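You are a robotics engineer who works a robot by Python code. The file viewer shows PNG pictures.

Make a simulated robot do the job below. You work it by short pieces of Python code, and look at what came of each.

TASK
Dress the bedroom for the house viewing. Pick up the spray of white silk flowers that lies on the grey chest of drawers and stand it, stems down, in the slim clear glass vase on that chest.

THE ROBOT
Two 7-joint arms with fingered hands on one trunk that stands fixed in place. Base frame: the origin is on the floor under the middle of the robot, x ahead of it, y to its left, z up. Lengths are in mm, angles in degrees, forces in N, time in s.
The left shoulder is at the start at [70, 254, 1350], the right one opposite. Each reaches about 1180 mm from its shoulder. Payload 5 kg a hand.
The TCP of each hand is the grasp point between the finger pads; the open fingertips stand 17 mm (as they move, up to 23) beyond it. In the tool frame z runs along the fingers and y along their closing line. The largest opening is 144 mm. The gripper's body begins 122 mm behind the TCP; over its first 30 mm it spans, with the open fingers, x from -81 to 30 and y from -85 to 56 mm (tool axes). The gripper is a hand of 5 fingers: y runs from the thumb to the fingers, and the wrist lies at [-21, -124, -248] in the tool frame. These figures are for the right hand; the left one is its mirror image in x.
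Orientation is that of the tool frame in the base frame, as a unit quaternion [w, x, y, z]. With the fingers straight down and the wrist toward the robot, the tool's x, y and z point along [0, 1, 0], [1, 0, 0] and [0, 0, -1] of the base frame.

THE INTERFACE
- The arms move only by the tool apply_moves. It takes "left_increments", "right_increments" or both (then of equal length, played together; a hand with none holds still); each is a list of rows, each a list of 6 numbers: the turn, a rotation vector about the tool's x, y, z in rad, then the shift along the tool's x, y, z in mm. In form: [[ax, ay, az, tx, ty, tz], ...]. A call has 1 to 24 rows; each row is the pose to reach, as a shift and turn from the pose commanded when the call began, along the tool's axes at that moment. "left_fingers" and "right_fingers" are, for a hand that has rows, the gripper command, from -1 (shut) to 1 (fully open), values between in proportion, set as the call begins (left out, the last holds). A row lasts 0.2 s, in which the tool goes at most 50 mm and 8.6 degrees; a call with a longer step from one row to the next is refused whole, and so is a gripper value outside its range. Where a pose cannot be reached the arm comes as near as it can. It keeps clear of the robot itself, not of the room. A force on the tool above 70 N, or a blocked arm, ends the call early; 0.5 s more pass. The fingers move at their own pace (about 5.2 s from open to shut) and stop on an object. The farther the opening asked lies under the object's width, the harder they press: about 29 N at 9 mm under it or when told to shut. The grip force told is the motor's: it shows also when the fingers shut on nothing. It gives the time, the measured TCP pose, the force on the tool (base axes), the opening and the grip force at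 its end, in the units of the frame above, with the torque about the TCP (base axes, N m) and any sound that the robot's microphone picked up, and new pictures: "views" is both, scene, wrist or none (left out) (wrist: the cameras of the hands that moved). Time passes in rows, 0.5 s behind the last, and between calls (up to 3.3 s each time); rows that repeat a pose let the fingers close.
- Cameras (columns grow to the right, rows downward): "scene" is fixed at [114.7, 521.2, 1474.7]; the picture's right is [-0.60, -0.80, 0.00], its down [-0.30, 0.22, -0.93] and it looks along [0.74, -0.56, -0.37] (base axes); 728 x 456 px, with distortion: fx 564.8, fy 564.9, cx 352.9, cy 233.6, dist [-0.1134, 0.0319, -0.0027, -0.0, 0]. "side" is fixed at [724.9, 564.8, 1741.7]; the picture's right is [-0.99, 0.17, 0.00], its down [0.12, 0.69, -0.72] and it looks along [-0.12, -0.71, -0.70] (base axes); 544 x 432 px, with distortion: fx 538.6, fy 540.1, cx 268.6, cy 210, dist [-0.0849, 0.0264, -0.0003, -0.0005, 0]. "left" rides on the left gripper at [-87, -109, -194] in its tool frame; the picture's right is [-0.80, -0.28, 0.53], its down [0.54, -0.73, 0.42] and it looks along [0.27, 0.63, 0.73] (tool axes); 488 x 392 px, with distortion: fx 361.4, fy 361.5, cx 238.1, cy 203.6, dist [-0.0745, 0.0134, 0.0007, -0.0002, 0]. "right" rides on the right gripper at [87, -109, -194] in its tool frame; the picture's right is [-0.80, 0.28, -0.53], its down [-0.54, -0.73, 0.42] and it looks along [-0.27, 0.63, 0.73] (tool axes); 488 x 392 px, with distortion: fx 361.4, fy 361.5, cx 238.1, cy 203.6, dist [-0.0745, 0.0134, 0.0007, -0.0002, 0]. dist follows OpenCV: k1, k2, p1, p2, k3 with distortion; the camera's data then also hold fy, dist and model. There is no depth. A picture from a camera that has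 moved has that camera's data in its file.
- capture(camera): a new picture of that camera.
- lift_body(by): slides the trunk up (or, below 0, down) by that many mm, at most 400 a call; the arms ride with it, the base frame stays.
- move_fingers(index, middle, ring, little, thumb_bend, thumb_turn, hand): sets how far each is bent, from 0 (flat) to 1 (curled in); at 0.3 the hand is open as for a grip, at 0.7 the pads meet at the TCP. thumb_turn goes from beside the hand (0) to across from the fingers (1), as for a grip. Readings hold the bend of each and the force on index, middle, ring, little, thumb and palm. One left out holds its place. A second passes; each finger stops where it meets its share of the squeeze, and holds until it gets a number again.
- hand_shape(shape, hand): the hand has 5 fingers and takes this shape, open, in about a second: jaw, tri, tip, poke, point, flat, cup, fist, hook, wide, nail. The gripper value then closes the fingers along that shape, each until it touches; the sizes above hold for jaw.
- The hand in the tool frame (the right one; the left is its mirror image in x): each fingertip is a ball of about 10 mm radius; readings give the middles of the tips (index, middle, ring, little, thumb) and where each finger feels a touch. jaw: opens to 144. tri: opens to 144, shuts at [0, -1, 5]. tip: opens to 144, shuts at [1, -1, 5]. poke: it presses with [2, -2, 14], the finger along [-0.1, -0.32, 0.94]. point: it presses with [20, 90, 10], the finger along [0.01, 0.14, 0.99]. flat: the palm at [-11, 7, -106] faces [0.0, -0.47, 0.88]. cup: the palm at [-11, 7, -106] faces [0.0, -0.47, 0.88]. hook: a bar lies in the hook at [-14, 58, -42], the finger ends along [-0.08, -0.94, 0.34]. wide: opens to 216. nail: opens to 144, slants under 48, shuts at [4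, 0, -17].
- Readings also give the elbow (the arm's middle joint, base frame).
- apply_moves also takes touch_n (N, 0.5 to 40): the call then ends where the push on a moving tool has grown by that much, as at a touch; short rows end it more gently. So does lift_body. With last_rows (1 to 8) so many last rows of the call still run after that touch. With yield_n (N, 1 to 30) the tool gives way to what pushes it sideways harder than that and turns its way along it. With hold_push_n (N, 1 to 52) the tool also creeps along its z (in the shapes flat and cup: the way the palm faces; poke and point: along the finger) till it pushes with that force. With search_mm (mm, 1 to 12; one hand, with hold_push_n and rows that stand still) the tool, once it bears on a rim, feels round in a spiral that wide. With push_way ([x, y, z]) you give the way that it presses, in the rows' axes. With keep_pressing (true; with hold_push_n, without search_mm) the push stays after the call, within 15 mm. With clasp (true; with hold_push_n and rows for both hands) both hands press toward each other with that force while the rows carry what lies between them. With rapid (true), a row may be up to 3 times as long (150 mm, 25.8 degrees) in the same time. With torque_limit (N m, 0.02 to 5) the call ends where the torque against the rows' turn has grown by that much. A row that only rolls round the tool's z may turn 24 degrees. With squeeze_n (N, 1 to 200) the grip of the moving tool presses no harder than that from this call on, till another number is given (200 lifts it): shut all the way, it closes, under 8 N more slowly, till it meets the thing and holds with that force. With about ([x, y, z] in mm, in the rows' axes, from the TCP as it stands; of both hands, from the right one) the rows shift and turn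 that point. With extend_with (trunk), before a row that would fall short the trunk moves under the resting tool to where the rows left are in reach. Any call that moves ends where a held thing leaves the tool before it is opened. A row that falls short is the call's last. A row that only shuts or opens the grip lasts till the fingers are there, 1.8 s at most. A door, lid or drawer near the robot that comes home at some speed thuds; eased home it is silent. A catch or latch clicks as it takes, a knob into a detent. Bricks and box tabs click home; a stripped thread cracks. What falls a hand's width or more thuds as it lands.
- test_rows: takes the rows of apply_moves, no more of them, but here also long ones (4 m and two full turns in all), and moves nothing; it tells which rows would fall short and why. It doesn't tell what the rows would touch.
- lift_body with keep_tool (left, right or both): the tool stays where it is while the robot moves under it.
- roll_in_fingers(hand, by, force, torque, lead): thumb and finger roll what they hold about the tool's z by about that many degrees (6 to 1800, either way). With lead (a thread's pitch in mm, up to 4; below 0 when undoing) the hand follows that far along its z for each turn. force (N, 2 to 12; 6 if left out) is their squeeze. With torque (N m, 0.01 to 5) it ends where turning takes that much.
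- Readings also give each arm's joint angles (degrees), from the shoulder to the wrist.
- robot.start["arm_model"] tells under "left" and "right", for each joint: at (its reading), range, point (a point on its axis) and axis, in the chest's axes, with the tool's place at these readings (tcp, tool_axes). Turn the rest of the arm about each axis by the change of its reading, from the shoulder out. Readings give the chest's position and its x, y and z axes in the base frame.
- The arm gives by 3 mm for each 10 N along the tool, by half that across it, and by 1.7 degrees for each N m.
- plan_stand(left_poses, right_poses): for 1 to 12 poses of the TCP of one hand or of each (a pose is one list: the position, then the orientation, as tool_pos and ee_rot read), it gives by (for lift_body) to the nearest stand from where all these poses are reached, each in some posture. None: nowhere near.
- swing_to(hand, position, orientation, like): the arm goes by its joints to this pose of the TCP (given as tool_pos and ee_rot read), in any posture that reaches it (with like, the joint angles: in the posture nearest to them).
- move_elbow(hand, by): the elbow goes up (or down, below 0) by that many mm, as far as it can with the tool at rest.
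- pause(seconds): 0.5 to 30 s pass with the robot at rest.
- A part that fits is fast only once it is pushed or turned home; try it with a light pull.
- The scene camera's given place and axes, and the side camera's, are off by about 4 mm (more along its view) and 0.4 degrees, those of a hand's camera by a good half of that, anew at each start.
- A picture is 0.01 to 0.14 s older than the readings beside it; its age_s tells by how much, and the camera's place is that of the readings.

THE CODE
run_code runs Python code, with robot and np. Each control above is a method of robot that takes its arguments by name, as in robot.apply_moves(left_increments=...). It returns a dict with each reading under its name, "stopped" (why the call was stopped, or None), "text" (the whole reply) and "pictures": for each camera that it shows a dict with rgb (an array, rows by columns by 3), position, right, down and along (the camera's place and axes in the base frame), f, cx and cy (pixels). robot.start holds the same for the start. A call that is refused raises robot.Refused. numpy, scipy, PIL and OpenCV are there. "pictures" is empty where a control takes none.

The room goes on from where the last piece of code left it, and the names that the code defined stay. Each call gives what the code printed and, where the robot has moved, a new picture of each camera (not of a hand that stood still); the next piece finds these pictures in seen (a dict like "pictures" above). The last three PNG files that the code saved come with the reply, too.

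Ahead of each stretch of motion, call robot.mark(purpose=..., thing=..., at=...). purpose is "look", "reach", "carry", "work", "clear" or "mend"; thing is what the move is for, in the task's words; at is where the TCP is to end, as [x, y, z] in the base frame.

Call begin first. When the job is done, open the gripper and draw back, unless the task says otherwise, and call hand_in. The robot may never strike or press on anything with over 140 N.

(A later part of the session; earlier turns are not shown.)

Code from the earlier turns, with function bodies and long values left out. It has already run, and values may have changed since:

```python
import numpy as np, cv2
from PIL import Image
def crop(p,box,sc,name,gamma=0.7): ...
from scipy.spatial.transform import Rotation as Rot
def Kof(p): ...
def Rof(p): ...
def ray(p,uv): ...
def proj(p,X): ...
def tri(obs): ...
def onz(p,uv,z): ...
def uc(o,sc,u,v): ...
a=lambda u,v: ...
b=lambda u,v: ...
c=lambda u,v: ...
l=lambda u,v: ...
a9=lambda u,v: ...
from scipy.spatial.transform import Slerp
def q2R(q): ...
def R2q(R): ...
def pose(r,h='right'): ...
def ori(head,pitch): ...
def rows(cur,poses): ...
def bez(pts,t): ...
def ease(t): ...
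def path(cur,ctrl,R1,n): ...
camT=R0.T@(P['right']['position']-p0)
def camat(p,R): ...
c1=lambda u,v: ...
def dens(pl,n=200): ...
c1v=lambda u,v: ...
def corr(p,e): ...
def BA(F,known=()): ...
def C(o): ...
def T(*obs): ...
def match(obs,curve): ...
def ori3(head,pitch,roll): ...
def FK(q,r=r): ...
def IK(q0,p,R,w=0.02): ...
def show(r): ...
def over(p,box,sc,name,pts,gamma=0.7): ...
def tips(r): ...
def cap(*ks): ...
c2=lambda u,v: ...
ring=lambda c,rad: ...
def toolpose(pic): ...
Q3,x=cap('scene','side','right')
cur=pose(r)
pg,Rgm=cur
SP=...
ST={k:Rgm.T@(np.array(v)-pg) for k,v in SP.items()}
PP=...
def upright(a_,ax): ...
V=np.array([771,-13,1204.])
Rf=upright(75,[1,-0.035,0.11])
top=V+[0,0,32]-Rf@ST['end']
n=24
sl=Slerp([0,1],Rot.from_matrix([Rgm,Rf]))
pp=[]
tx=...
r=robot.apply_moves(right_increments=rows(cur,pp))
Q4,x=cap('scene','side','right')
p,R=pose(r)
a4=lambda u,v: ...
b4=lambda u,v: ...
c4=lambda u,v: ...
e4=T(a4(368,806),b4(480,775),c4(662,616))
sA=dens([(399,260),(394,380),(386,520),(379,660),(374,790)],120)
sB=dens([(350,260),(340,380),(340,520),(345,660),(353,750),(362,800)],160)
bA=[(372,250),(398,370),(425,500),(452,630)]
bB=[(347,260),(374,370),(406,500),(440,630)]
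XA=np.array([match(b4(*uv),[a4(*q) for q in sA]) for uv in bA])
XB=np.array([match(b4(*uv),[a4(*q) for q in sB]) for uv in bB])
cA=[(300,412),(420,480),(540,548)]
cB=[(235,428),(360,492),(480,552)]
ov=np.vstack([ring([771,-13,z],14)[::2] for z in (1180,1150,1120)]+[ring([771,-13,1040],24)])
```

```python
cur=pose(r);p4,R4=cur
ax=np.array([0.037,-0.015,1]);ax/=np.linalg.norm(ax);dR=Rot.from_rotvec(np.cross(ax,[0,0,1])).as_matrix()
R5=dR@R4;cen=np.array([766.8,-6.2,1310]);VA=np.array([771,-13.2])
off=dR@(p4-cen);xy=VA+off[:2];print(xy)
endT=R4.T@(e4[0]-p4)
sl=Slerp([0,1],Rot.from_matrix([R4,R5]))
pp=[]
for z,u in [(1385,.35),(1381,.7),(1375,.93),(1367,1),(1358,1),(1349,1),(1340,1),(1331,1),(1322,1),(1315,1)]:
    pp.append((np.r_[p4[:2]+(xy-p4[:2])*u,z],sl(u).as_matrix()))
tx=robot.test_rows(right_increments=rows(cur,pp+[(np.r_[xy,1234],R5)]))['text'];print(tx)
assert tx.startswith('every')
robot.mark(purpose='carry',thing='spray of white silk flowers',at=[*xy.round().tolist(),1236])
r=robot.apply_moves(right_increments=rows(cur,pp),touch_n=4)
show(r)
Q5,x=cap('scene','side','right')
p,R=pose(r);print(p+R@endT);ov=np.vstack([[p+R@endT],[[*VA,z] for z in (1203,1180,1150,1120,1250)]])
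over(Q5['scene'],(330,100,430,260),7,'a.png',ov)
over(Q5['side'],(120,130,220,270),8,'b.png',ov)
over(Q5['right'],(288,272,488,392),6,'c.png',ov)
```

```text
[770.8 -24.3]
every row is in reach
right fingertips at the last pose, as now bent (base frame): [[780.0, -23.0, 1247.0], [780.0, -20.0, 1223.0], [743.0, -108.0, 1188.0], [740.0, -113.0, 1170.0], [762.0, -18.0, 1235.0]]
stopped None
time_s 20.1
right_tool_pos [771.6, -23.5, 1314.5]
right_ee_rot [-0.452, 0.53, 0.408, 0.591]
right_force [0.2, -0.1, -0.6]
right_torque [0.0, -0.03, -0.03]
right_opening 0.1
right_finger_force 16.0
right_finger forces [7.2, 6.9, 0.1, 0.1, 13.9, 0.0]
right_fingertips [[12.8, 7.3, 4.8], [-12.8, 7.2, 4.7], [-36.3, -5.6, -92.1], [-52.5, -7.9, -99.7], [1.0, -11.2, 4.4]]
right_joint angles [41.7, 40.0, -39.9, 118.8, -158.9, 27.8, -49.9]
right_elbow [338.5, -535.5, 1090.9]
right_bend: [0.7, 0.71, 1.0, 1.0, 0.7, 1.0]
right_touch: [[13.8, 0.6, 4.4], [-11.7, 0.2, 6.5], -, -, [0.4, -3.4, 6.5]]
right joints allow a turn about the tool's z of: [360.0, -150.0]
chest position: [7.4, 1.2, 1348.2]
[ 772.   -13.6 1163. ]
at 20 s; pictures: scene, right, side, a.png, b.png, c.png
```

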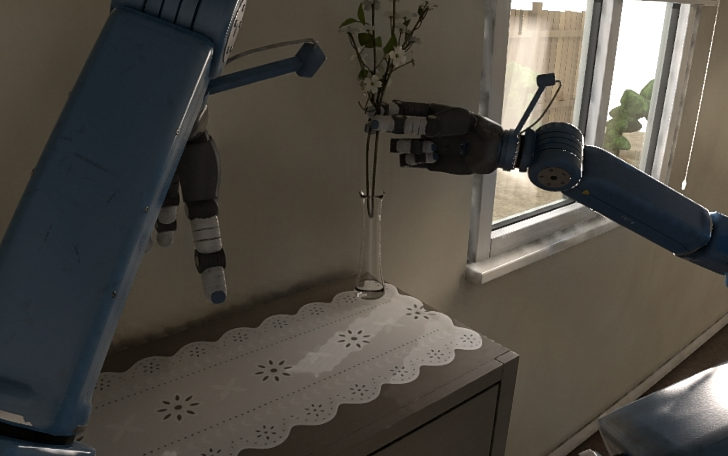

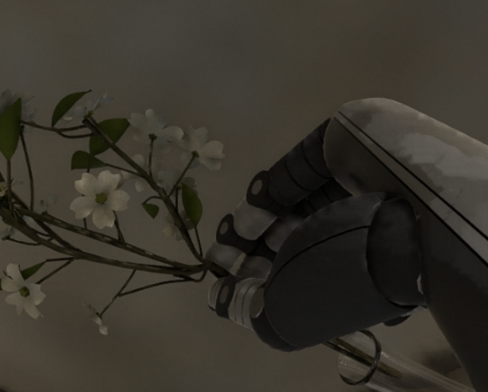

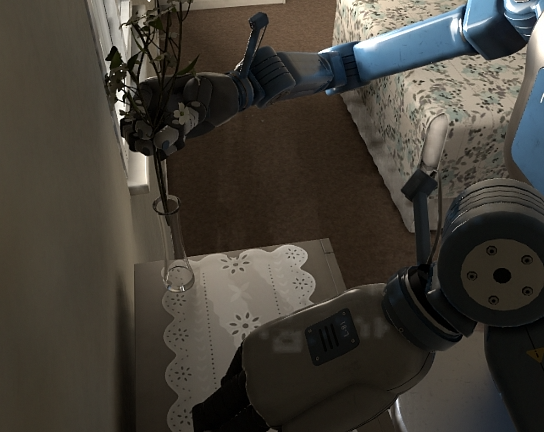

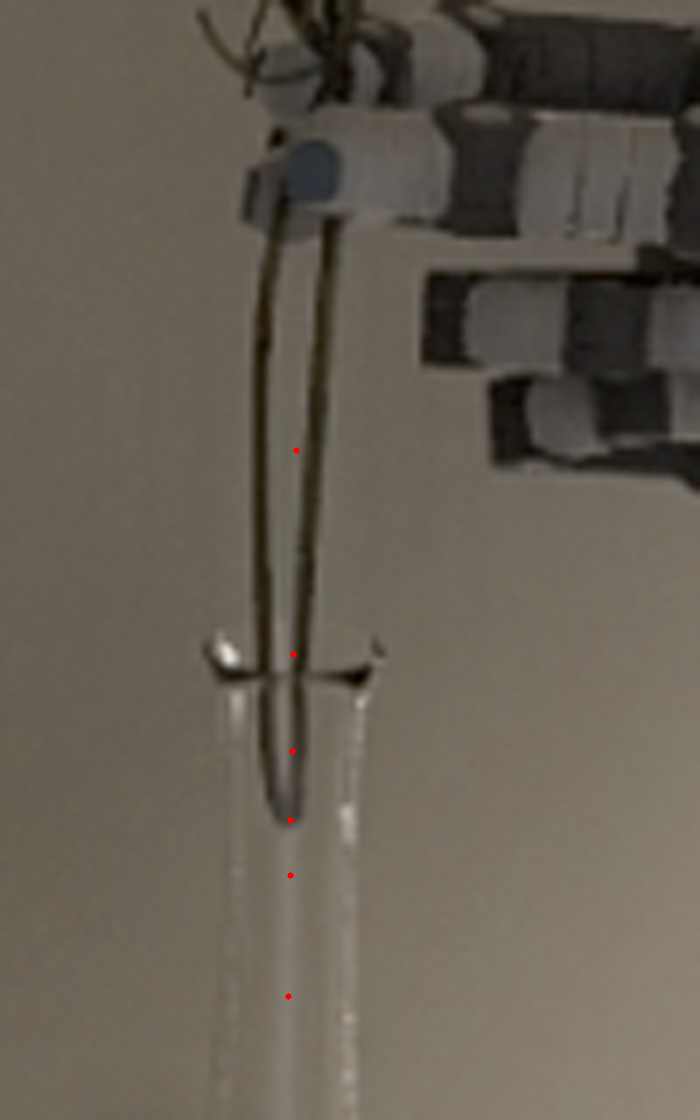

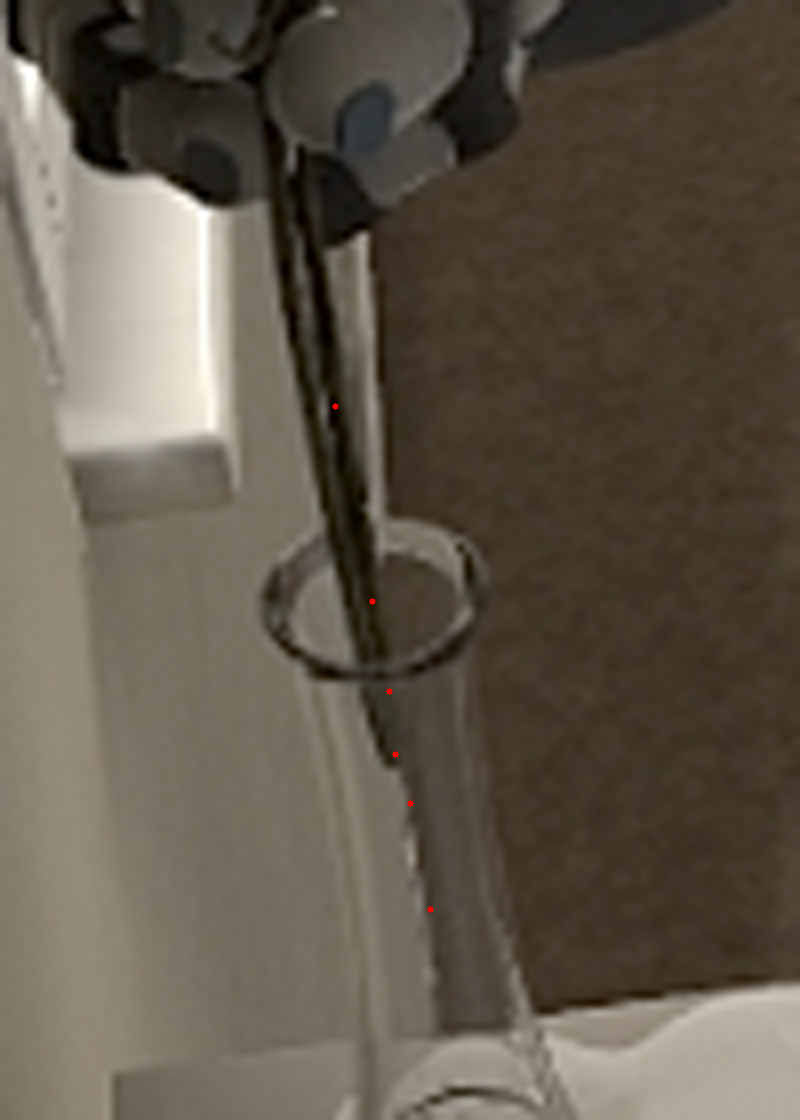

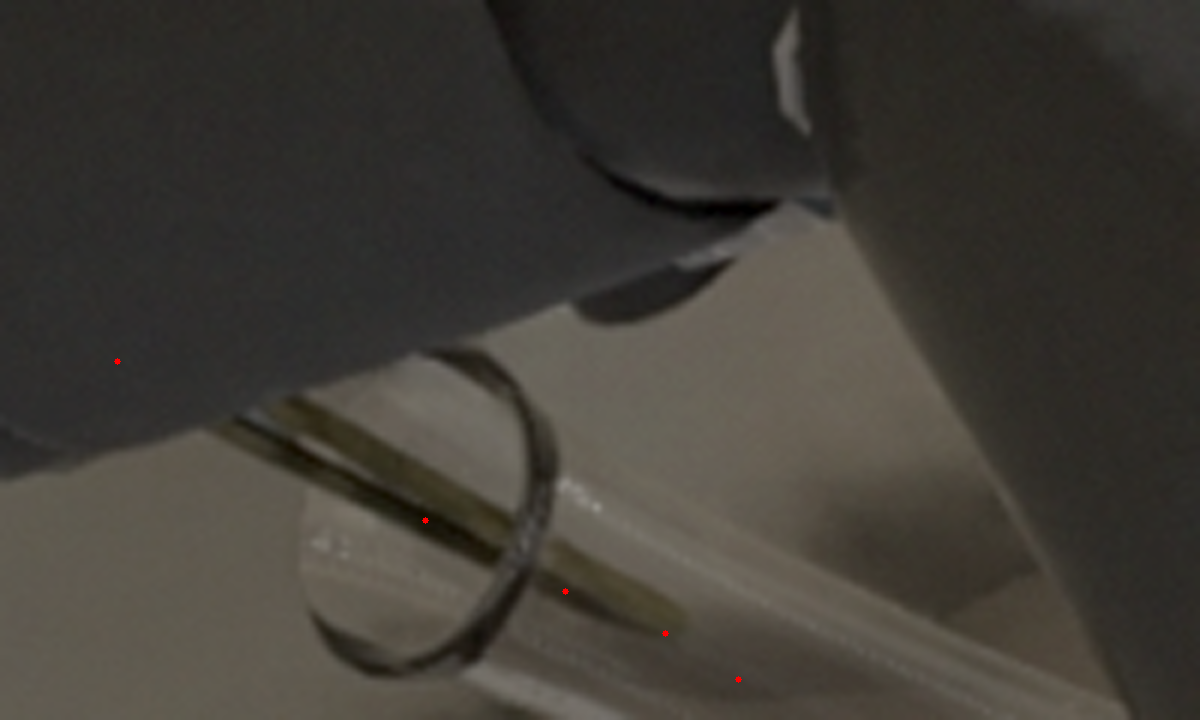

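```python
cur=pose(r);p5,R5m=cur
pp=[(np.r_[p5[:2]+np.array([-1.3,-0.8])*min(1,(i+1)/3),z],R5m) for i,z in enumerate(np.linspace(p5[2],1235,17)[1:])]
r=robot.apply_moves(right_increments=rows(cur,pp),touch_n=3)
show(r)
Q6,x=cap('scene','side','right')
p,R=pose(r);print(p+R@endT);ov=np.vstack([[p+R@endT],ring([*VA,1203],20)[::2]])
over(Q6['scene'],(320,130,440,310),6,'a.png',ov)
over(Q6['side'],(110,120,230,300),6,'b.png',ov)
over(Q6['right'],(100,150,400,392),4,'c.png',ov)
```

```text
stopped None
time_s 23.9
right_tool_pos [770.8, -23.8, 1235.2]
right_ee_rot [-0.452, 0.53, 0.408, 0.591]
right_force [-0.7, 0.3, 0.6]
right_torque [0.0, -0.02, 0.03]
right_opening 0.1
right_finger_force 16.2
right_finger forces [7.4, 7.3, 0.0, 0.0, 14.6, 0.0]
right_fingertips [[12.8, 7.3, 4.8], [-12.8, 7.2, 4.7], [-36.3, -5.6, -92.1], [-52.5, -7.9, -99.7], [1.0, -11.2, 4.4]]
right_joint angles [26.5, 30.3, -28.4, 116.2, -147.4, 25.4, -76.1]
right_elbow [283.2, -477.4, 995.8]
right_bend: [0.7, 0.71, 1.0, 1.0, 0.69, 1.0]
right_touch: [[13.1, 0.1, 4.0], [-12.2, -0.1, 6.2], -, -, [0.2, -2.9, 4.8]]
right joints allow a turn about the tool's z of: [360.0, -140.0]
chest position: [7.0, 2.0, 1351.0]
[ 771.2  -13.9 1083.7]
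at 24 s; pictures: scene, right, side, a.png, b.png, c.png
```

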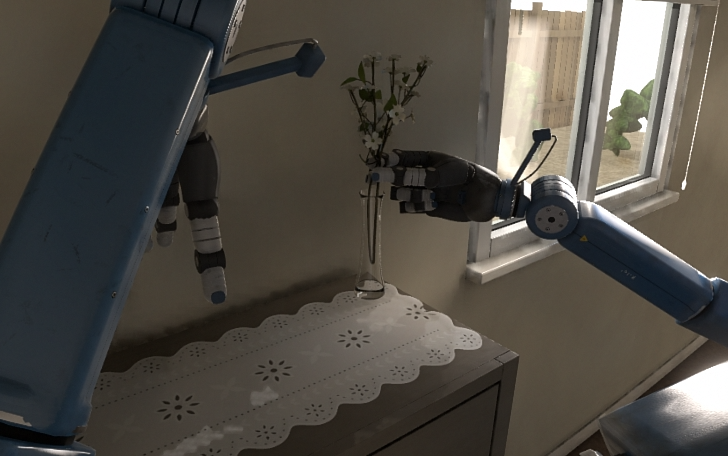

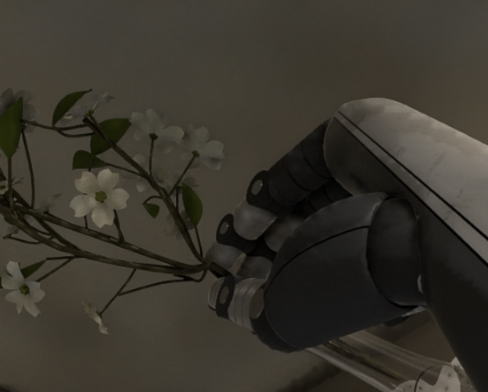

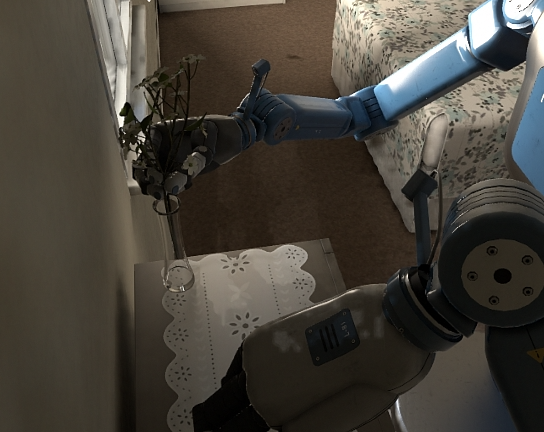

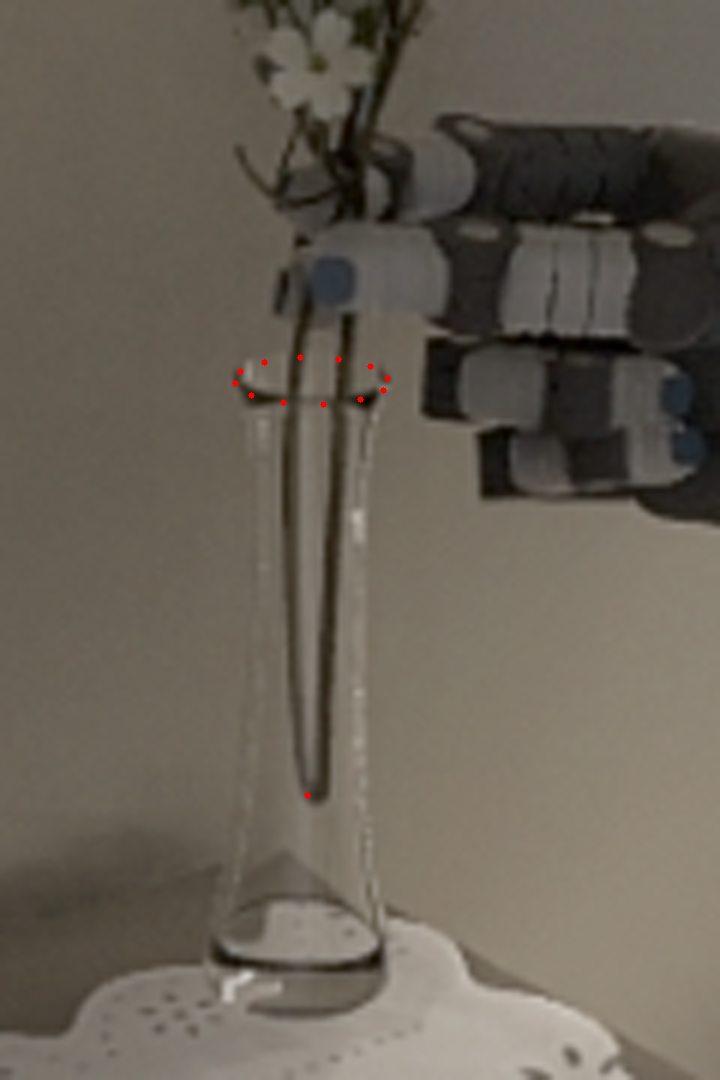

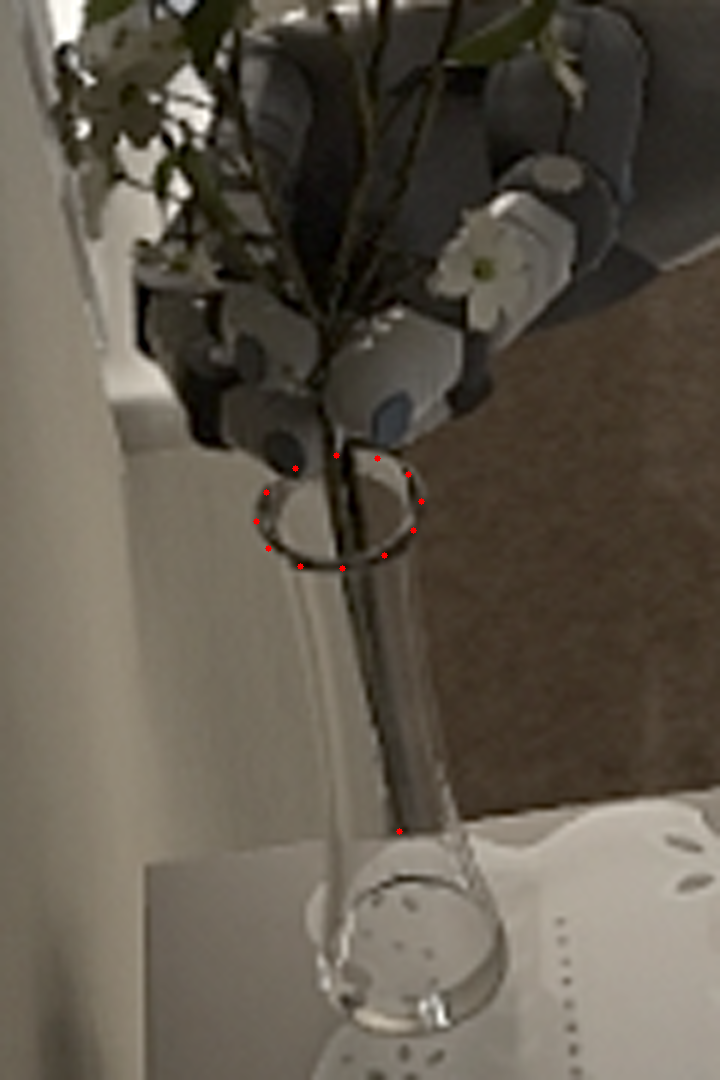

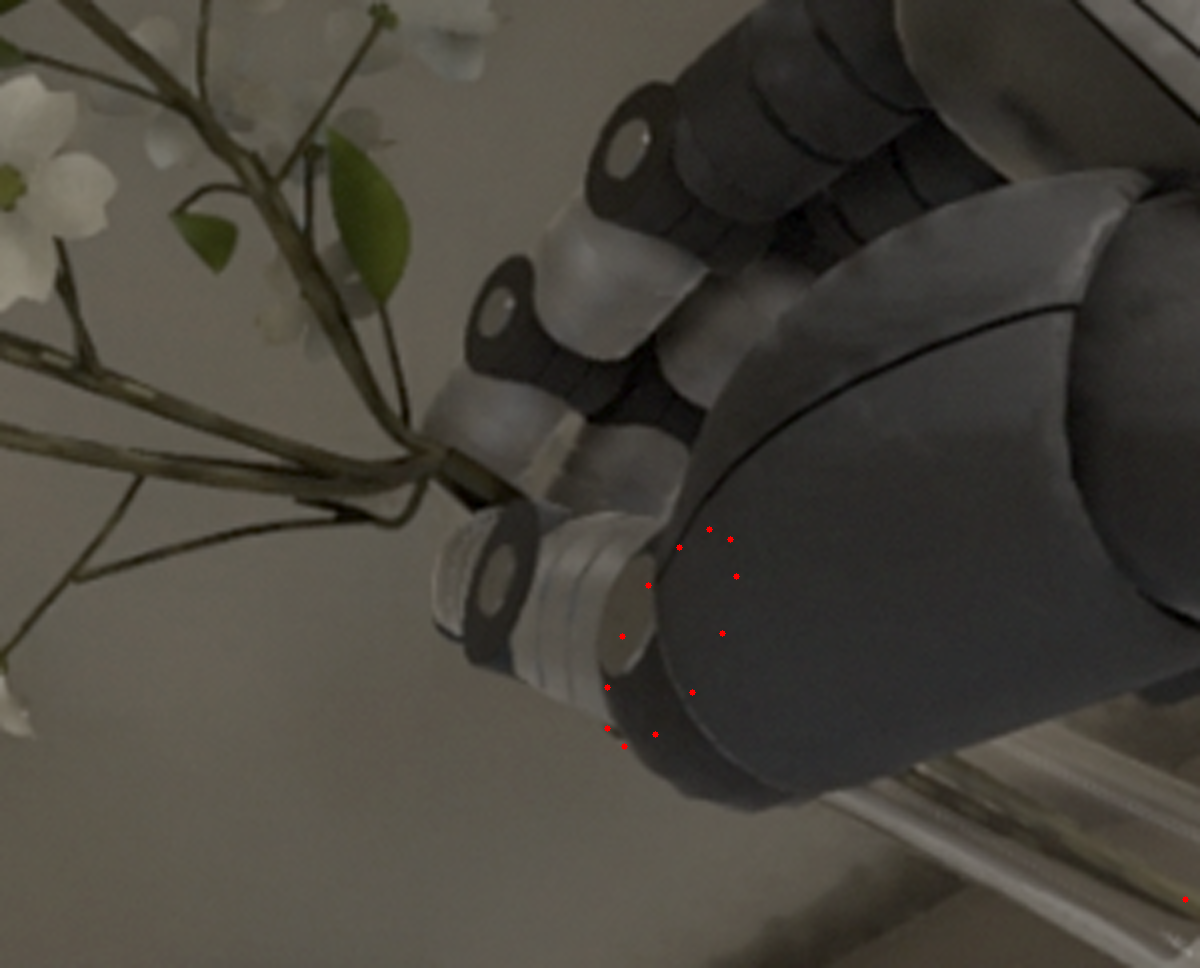

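```python
robot.mark(purpose='clear',thing='spray of white silk flowers',at=pose(r)[0].round().tolist())
r=robot.apply_moves(right_increments=[[0]*6]*2,right_fingers=-0.25)
show(r)
Q7,x=cap('scene','side','right')
ov=np.vstack([ring([*VA,1203],20)[::2]])
over(Q7['scene'],(310,60,450,310),5,'a.png',ov)
over(Q7['side'],(100,100,240,300),6,'b.png',ov)
over(Q7['right'],(100,130,400,392),4,'c.png',ov)
```

```text
stopped None
time_s 26.1
right_tool_pos [770.9, -23.9, 1235.2]
right_ee_rot [-0.452, 0.53, 0.408, 0.591]
right_force [-0.5, 0.0, -0.6]
right_torque [0.02, 0.04, -0.02]
right_opening 53.3
right_finger_force 0.1
right_finger forces [0.3, 0.0, 0.0, 0.0, 0.0, 0.0]
right_fingertips [[12.2, 36.8, 6.1], [-11.5, 36.0, 5.2], [-36.8, -9.6, -78.9], [-51.1, -10.4, -87.9], [-0.1, -39.3, 5.6]]
right_joint angles [26.5, 30.4, -28.4, 116.2, -147.4, 25.4, -76.1]
right_elbow [283.2, -477.4, 995.8]
right_mean force: [0.0, 0.09, -0.36]
right_bend: [0.55, 0.56, 0.95, 0.96, 0.56, 1.0]
right joints allow a turn about the tool's z of: [360.0, -140.0]
chest position: [7.0, 2.0, 1351.0]
at 26 s; pictures: scene, right, side, a.png, b.png, c.png
```

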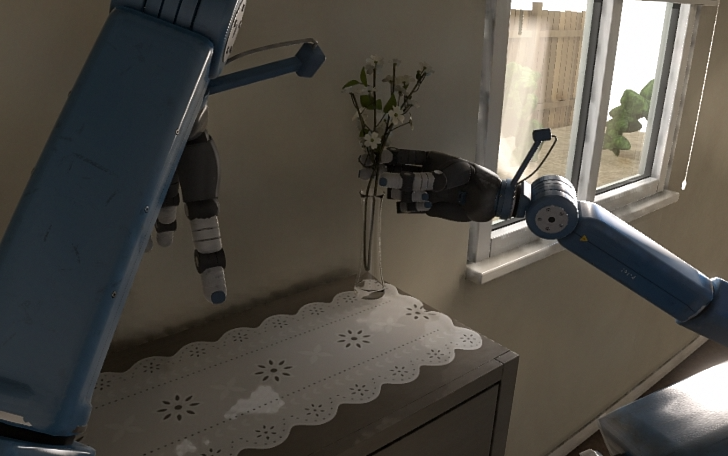

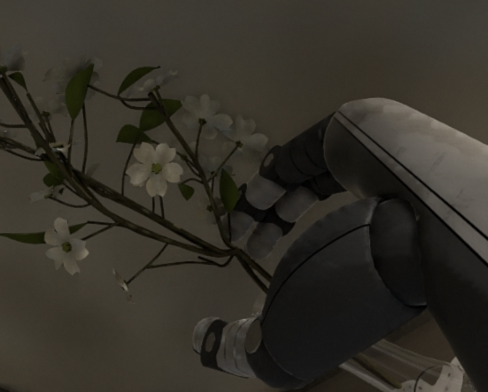

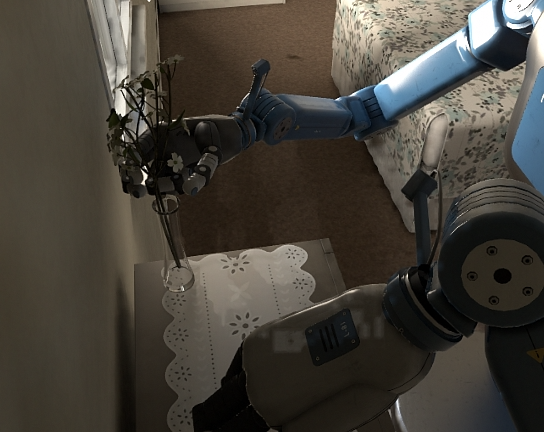

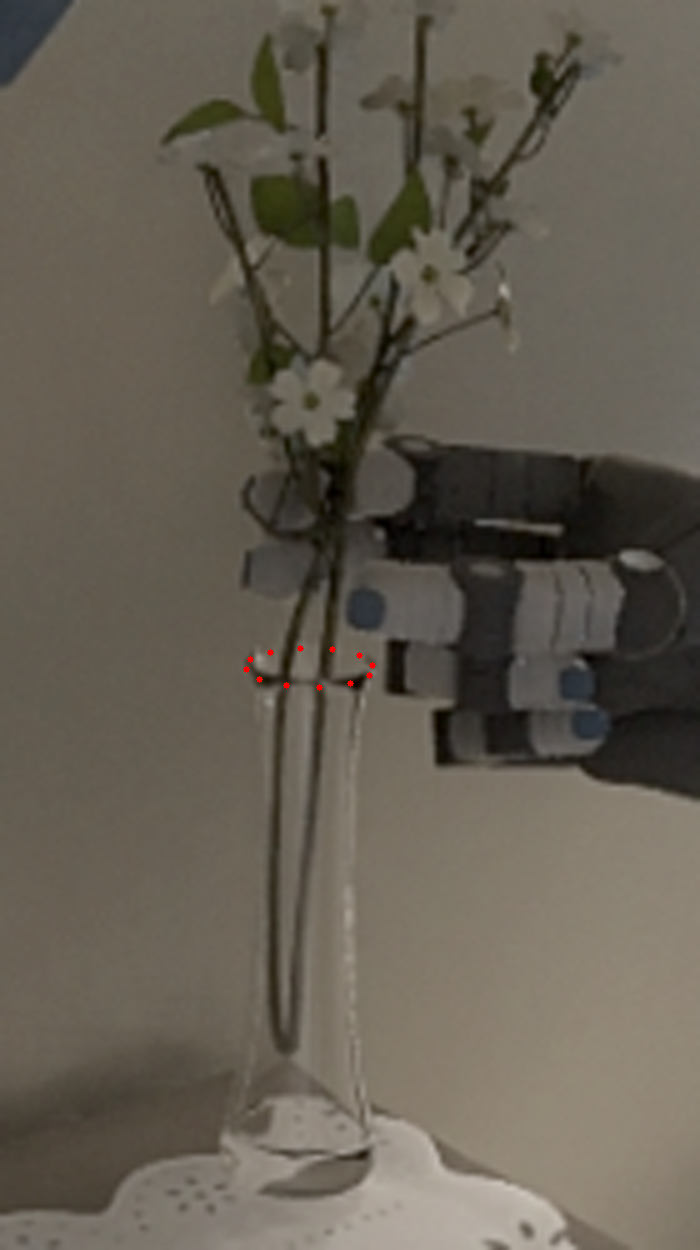

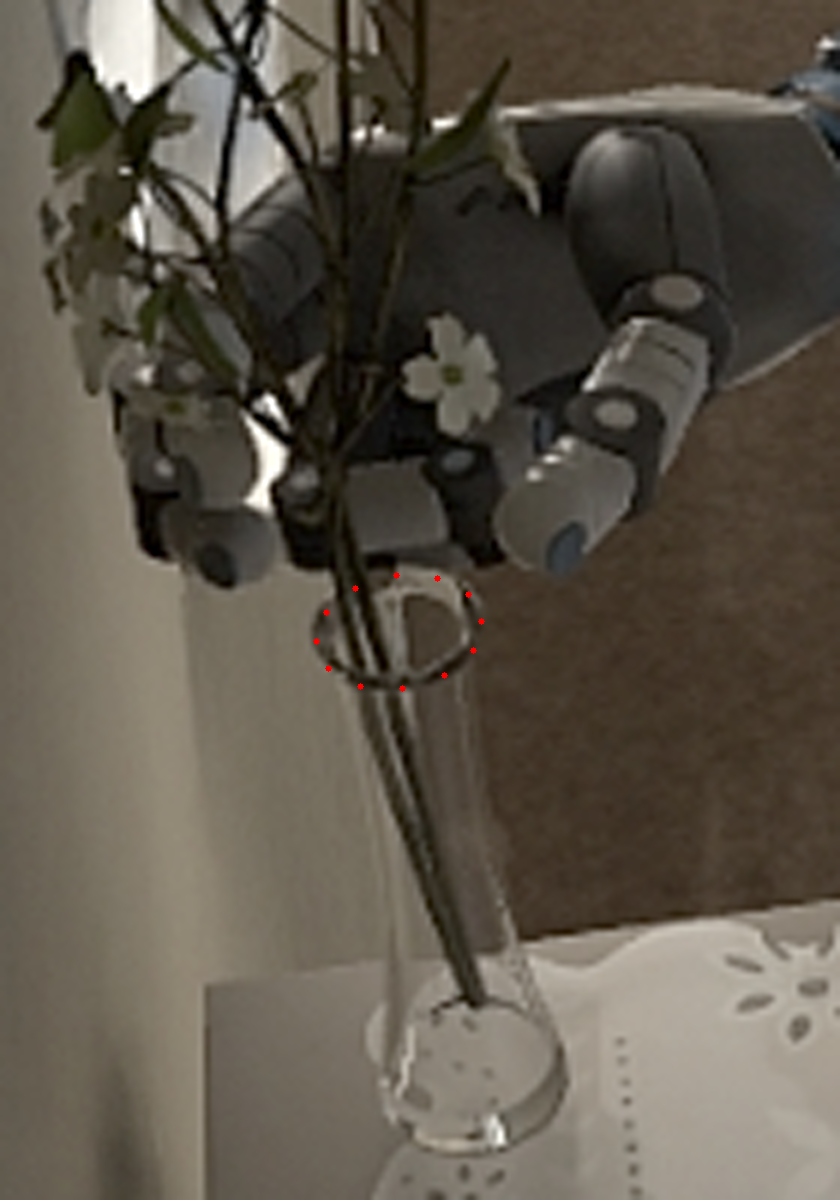

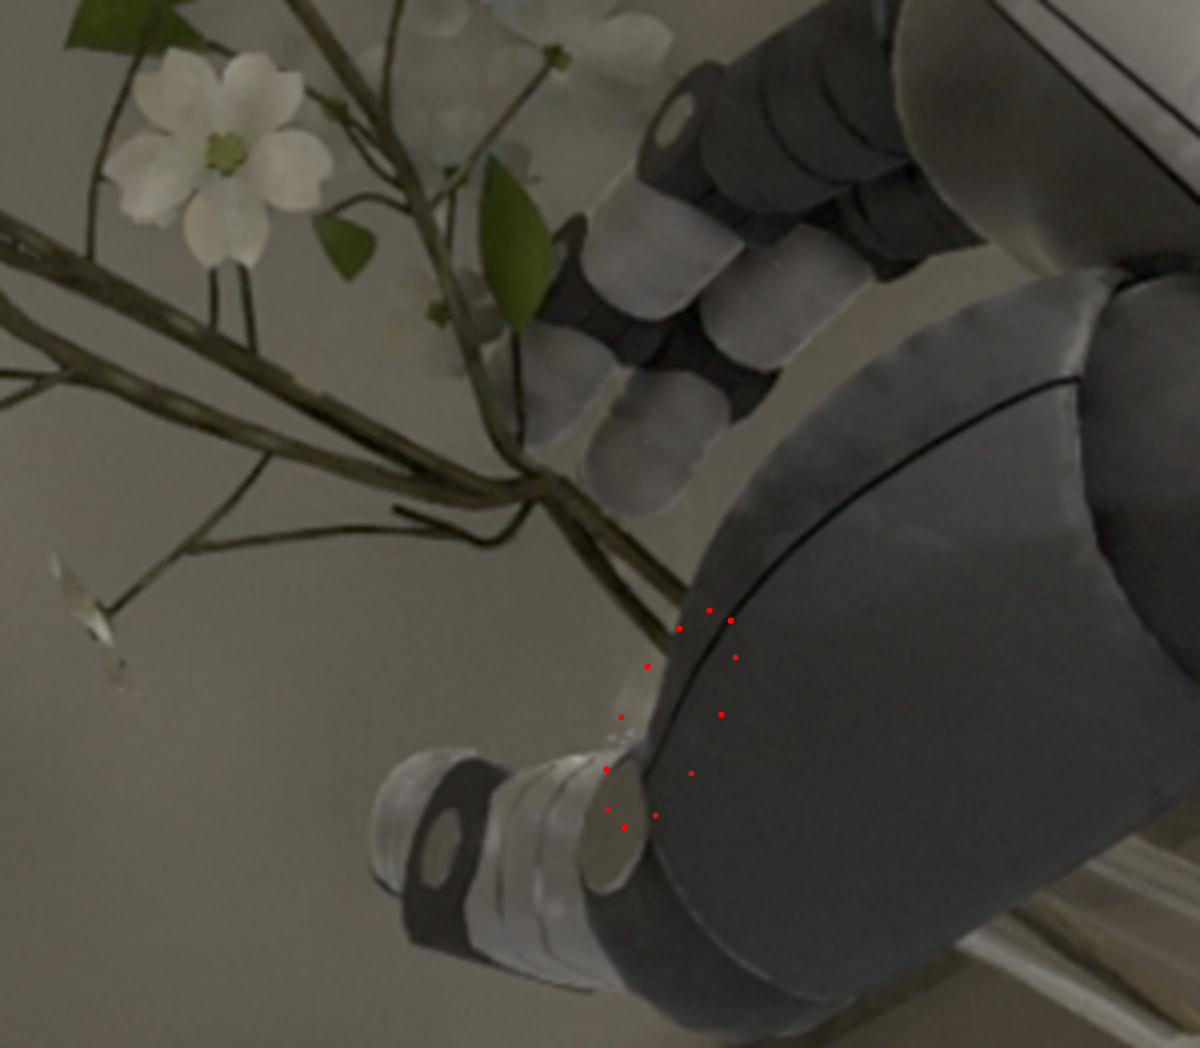

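```python
a7=lambda u,v:(Q7['scene'],uc((310,60),5,u,v));b7=lambda u,v:(Q7['side'],uc((100,100),6,u,v));c7=lambda u,v:(Q7['right'],uc((100,130),4,u,v))
p,R=pose(r)
for n_,o in dict(end=[a7(287,1044),b7(478,998)],rim=[a7(309,668),b7(397,630)],low=[b7(175,407),c7(438,315)],J=[a7(335,520),c7(540,485),b7(335,480)]).items():
    X,e=T(*o);print(n_,X,e,R.T@(X-p))
def side_by(ps_,box,sc,name):
    ims=[]
    for q_ in ps_:
        crop(q_,box,sc,name);ims.append(np.array(Image.open(name)))
    Image.fromarray(np.hstack(ims)).save(name)
side_by([Q6['scene'],Q7['scene'],seen['scene']],(345,180,395,305),8,'a.png')
side_by([Q6['side'],Q7['side'],seen['side']],(148,185,200,298),8,'b.png')
```

```text
end [ 767.5   -3.1 1076.2] [array([-0.1,  0.1]), array([ 0. , -0.1])] [-160.1   -9.2    2.2]
rim [ 771.4  -13.7 1202.4] [array([ 0.1, -0.1]), array([0. , 0.2])] [-33.7  -2.3   6.5]
low [ 813.8  -29.  1268. ] [array([-0.6, -0.7]), array([0.5, 1.8])] [31.8 42.9  9.6]
J [ 782.5  -31.5 1242.3] [array([-0.4,  1.5]), array([-0.6,  4.2]), array([-1.8, -2.7])] [ 7.5 13.2 -3.6]
at 26 s; pictures: a.png, b.png
```

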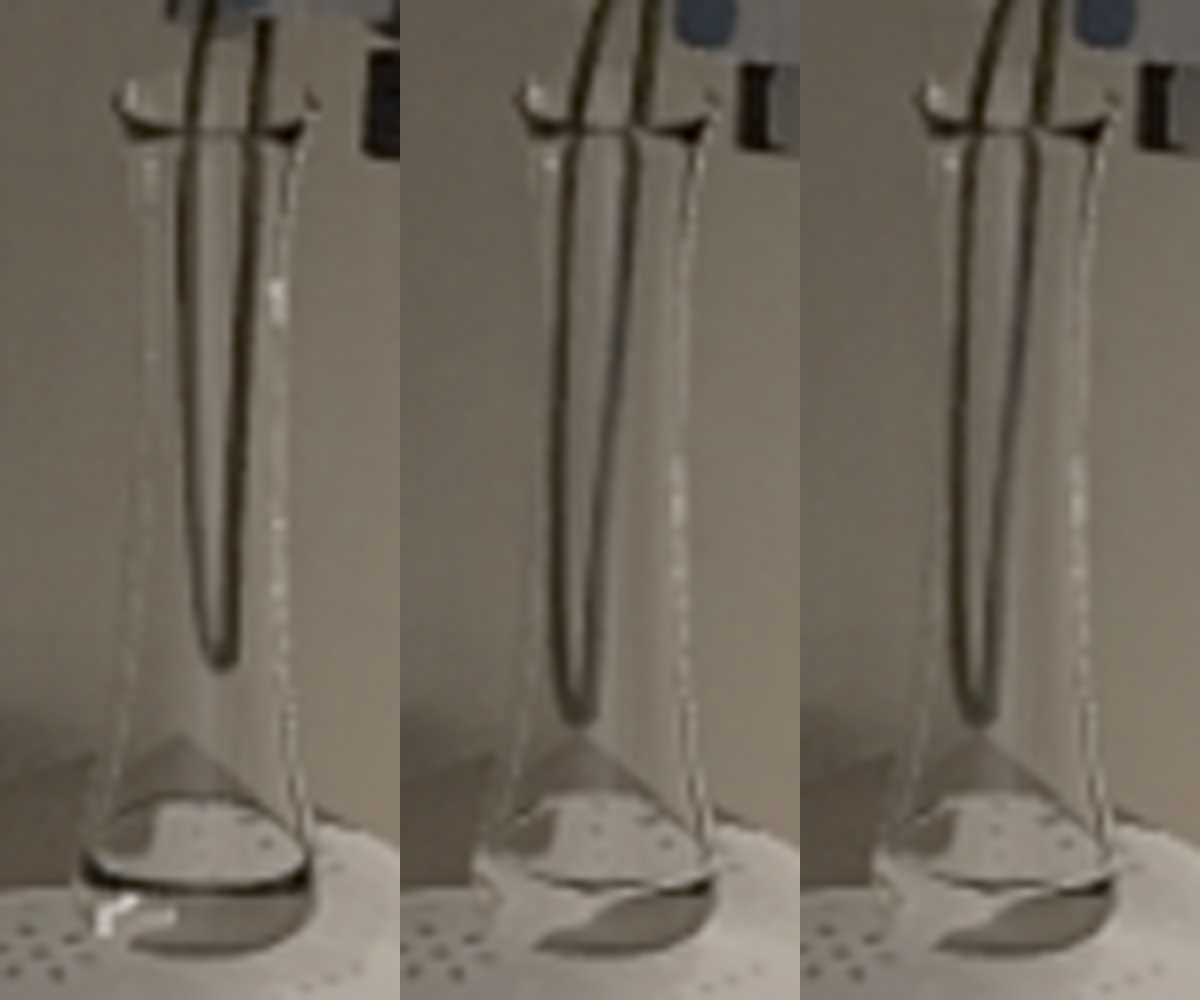

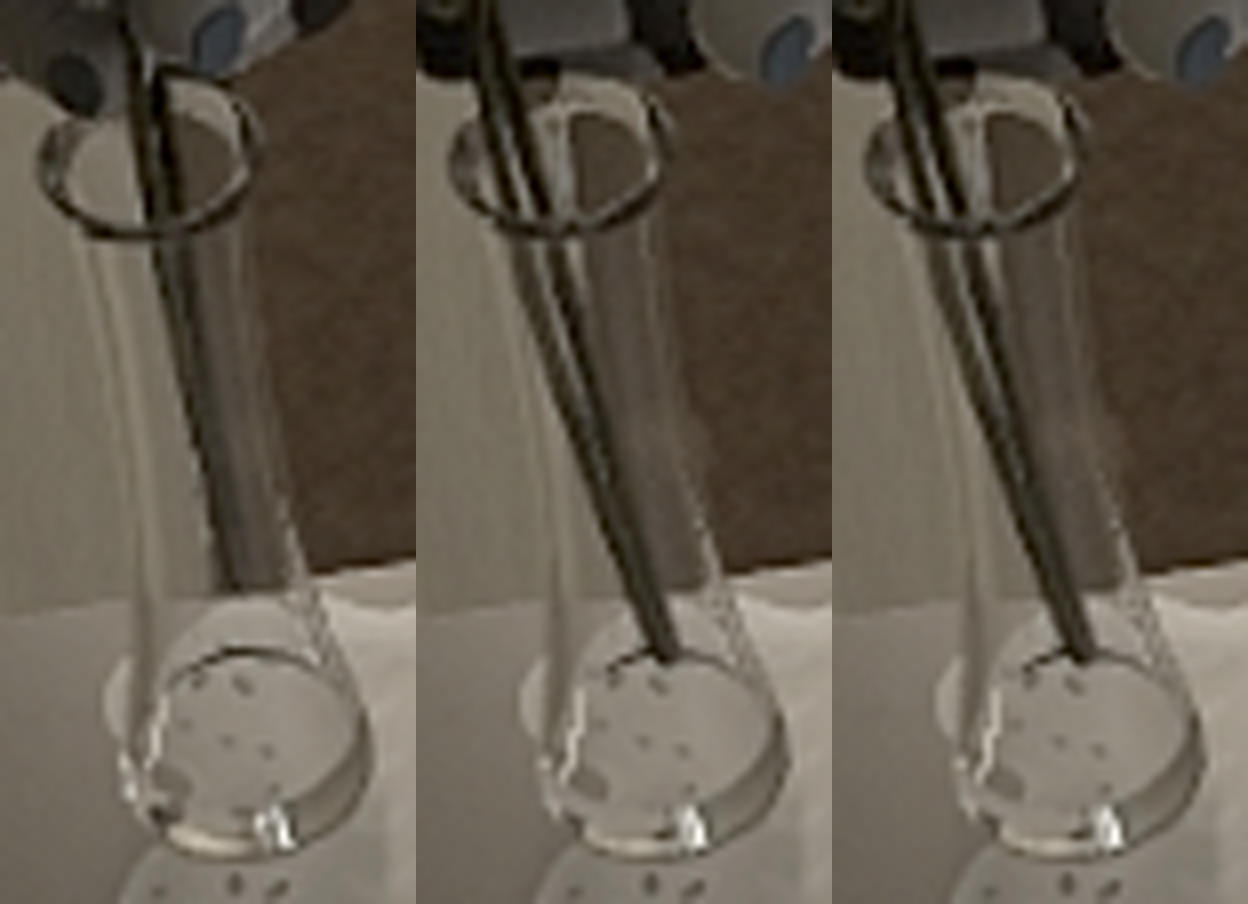

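```python
cur=pose(r);p7,R7=cur
print([np.linalg.norm(t[:2]-VA).round(1) for t in tips(r)])
pp=[(p7-2*R7[:,1]*min(1,i/2)-[0,0,4.2*i],R7) for i in range(1,11)]
back=R7[:,2]*[1,1,0];back/=np.linalg.norm(back)
tx=robot.test_rows(right_increments=rows(cur,pp+[(pp[-1][0]-back*80,R7),(pp[-1][0]-back*170+[-70,0,40],R7)]))['text'];print(tx)
assert tx.startswith('every')
robot.mark(purpose='carry',thing='spray of white silk flowers',at=pp[-1][0].round().tolist())
r=robot.apply_moves(right_increments=rows(cur,pp),touch_n=2.5)
show(r)
Q8,x=cap('scene','side','right')
over(Q8['scene'],(310,60,450,310),5,'a.png',ov)
over(Q8['side'],(100,100,240,300),6,'b.png',ov)
over(Q8['right'],(100,100,400,392),4,'c.png',ov)
```

```text
[np.float64(39.8), np.float64(38.9), np.float64(85.2), np.float64(92.6), np.float64(36.9)]
every row is in reach
right fingertips at the last pose, as now bent (base frame): [[692.0, -194.0, 1246.0], [691.0, -192.0, 1222.0], [626.0, -259.0, 1189.0], [623.0, -266.0, 1173.0], [618.0, -174.0, 1234.0]]
stopped None
time_s 28.9
right_tool_pos [768.4, -24.2, 1191.3]
right_ee_rot [-0.452, 0.53, 0.408, 0.591]
right_force [-0.3, -0.4, 1.3]
right_torque [0.01, 0.05, 0.0]
right_opening 54.1
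right_finger_force 0.0
right_finger forces [0.0, 0.0, 0.1, 0.0, 0.0, 0.0]
right_fingertips [[12.3, 36.6, 5.3], [-11.5, 36.0, 5.2], [-36.8, -9.6, -78.9], [-51.1, -10.4, -87.9], [-0.1, -39.3, 5.6]]
right_joint angles [22.8, 29.2, -28.0, 114.1, -145.1, 21.6, -81.8]
right_elbow [259.5, -466.7, 976.7]
right_bend: [0.55, 0.56, 0.95, 0.96, 0.56, 1.0]
right joints allow a turn about the tool's z of: [360.0, -140.0]
chest position: [6.9, 2.0, 1350.5]
at 29 s; pictures: scene, right, side, a.png, b.png, c.png
```

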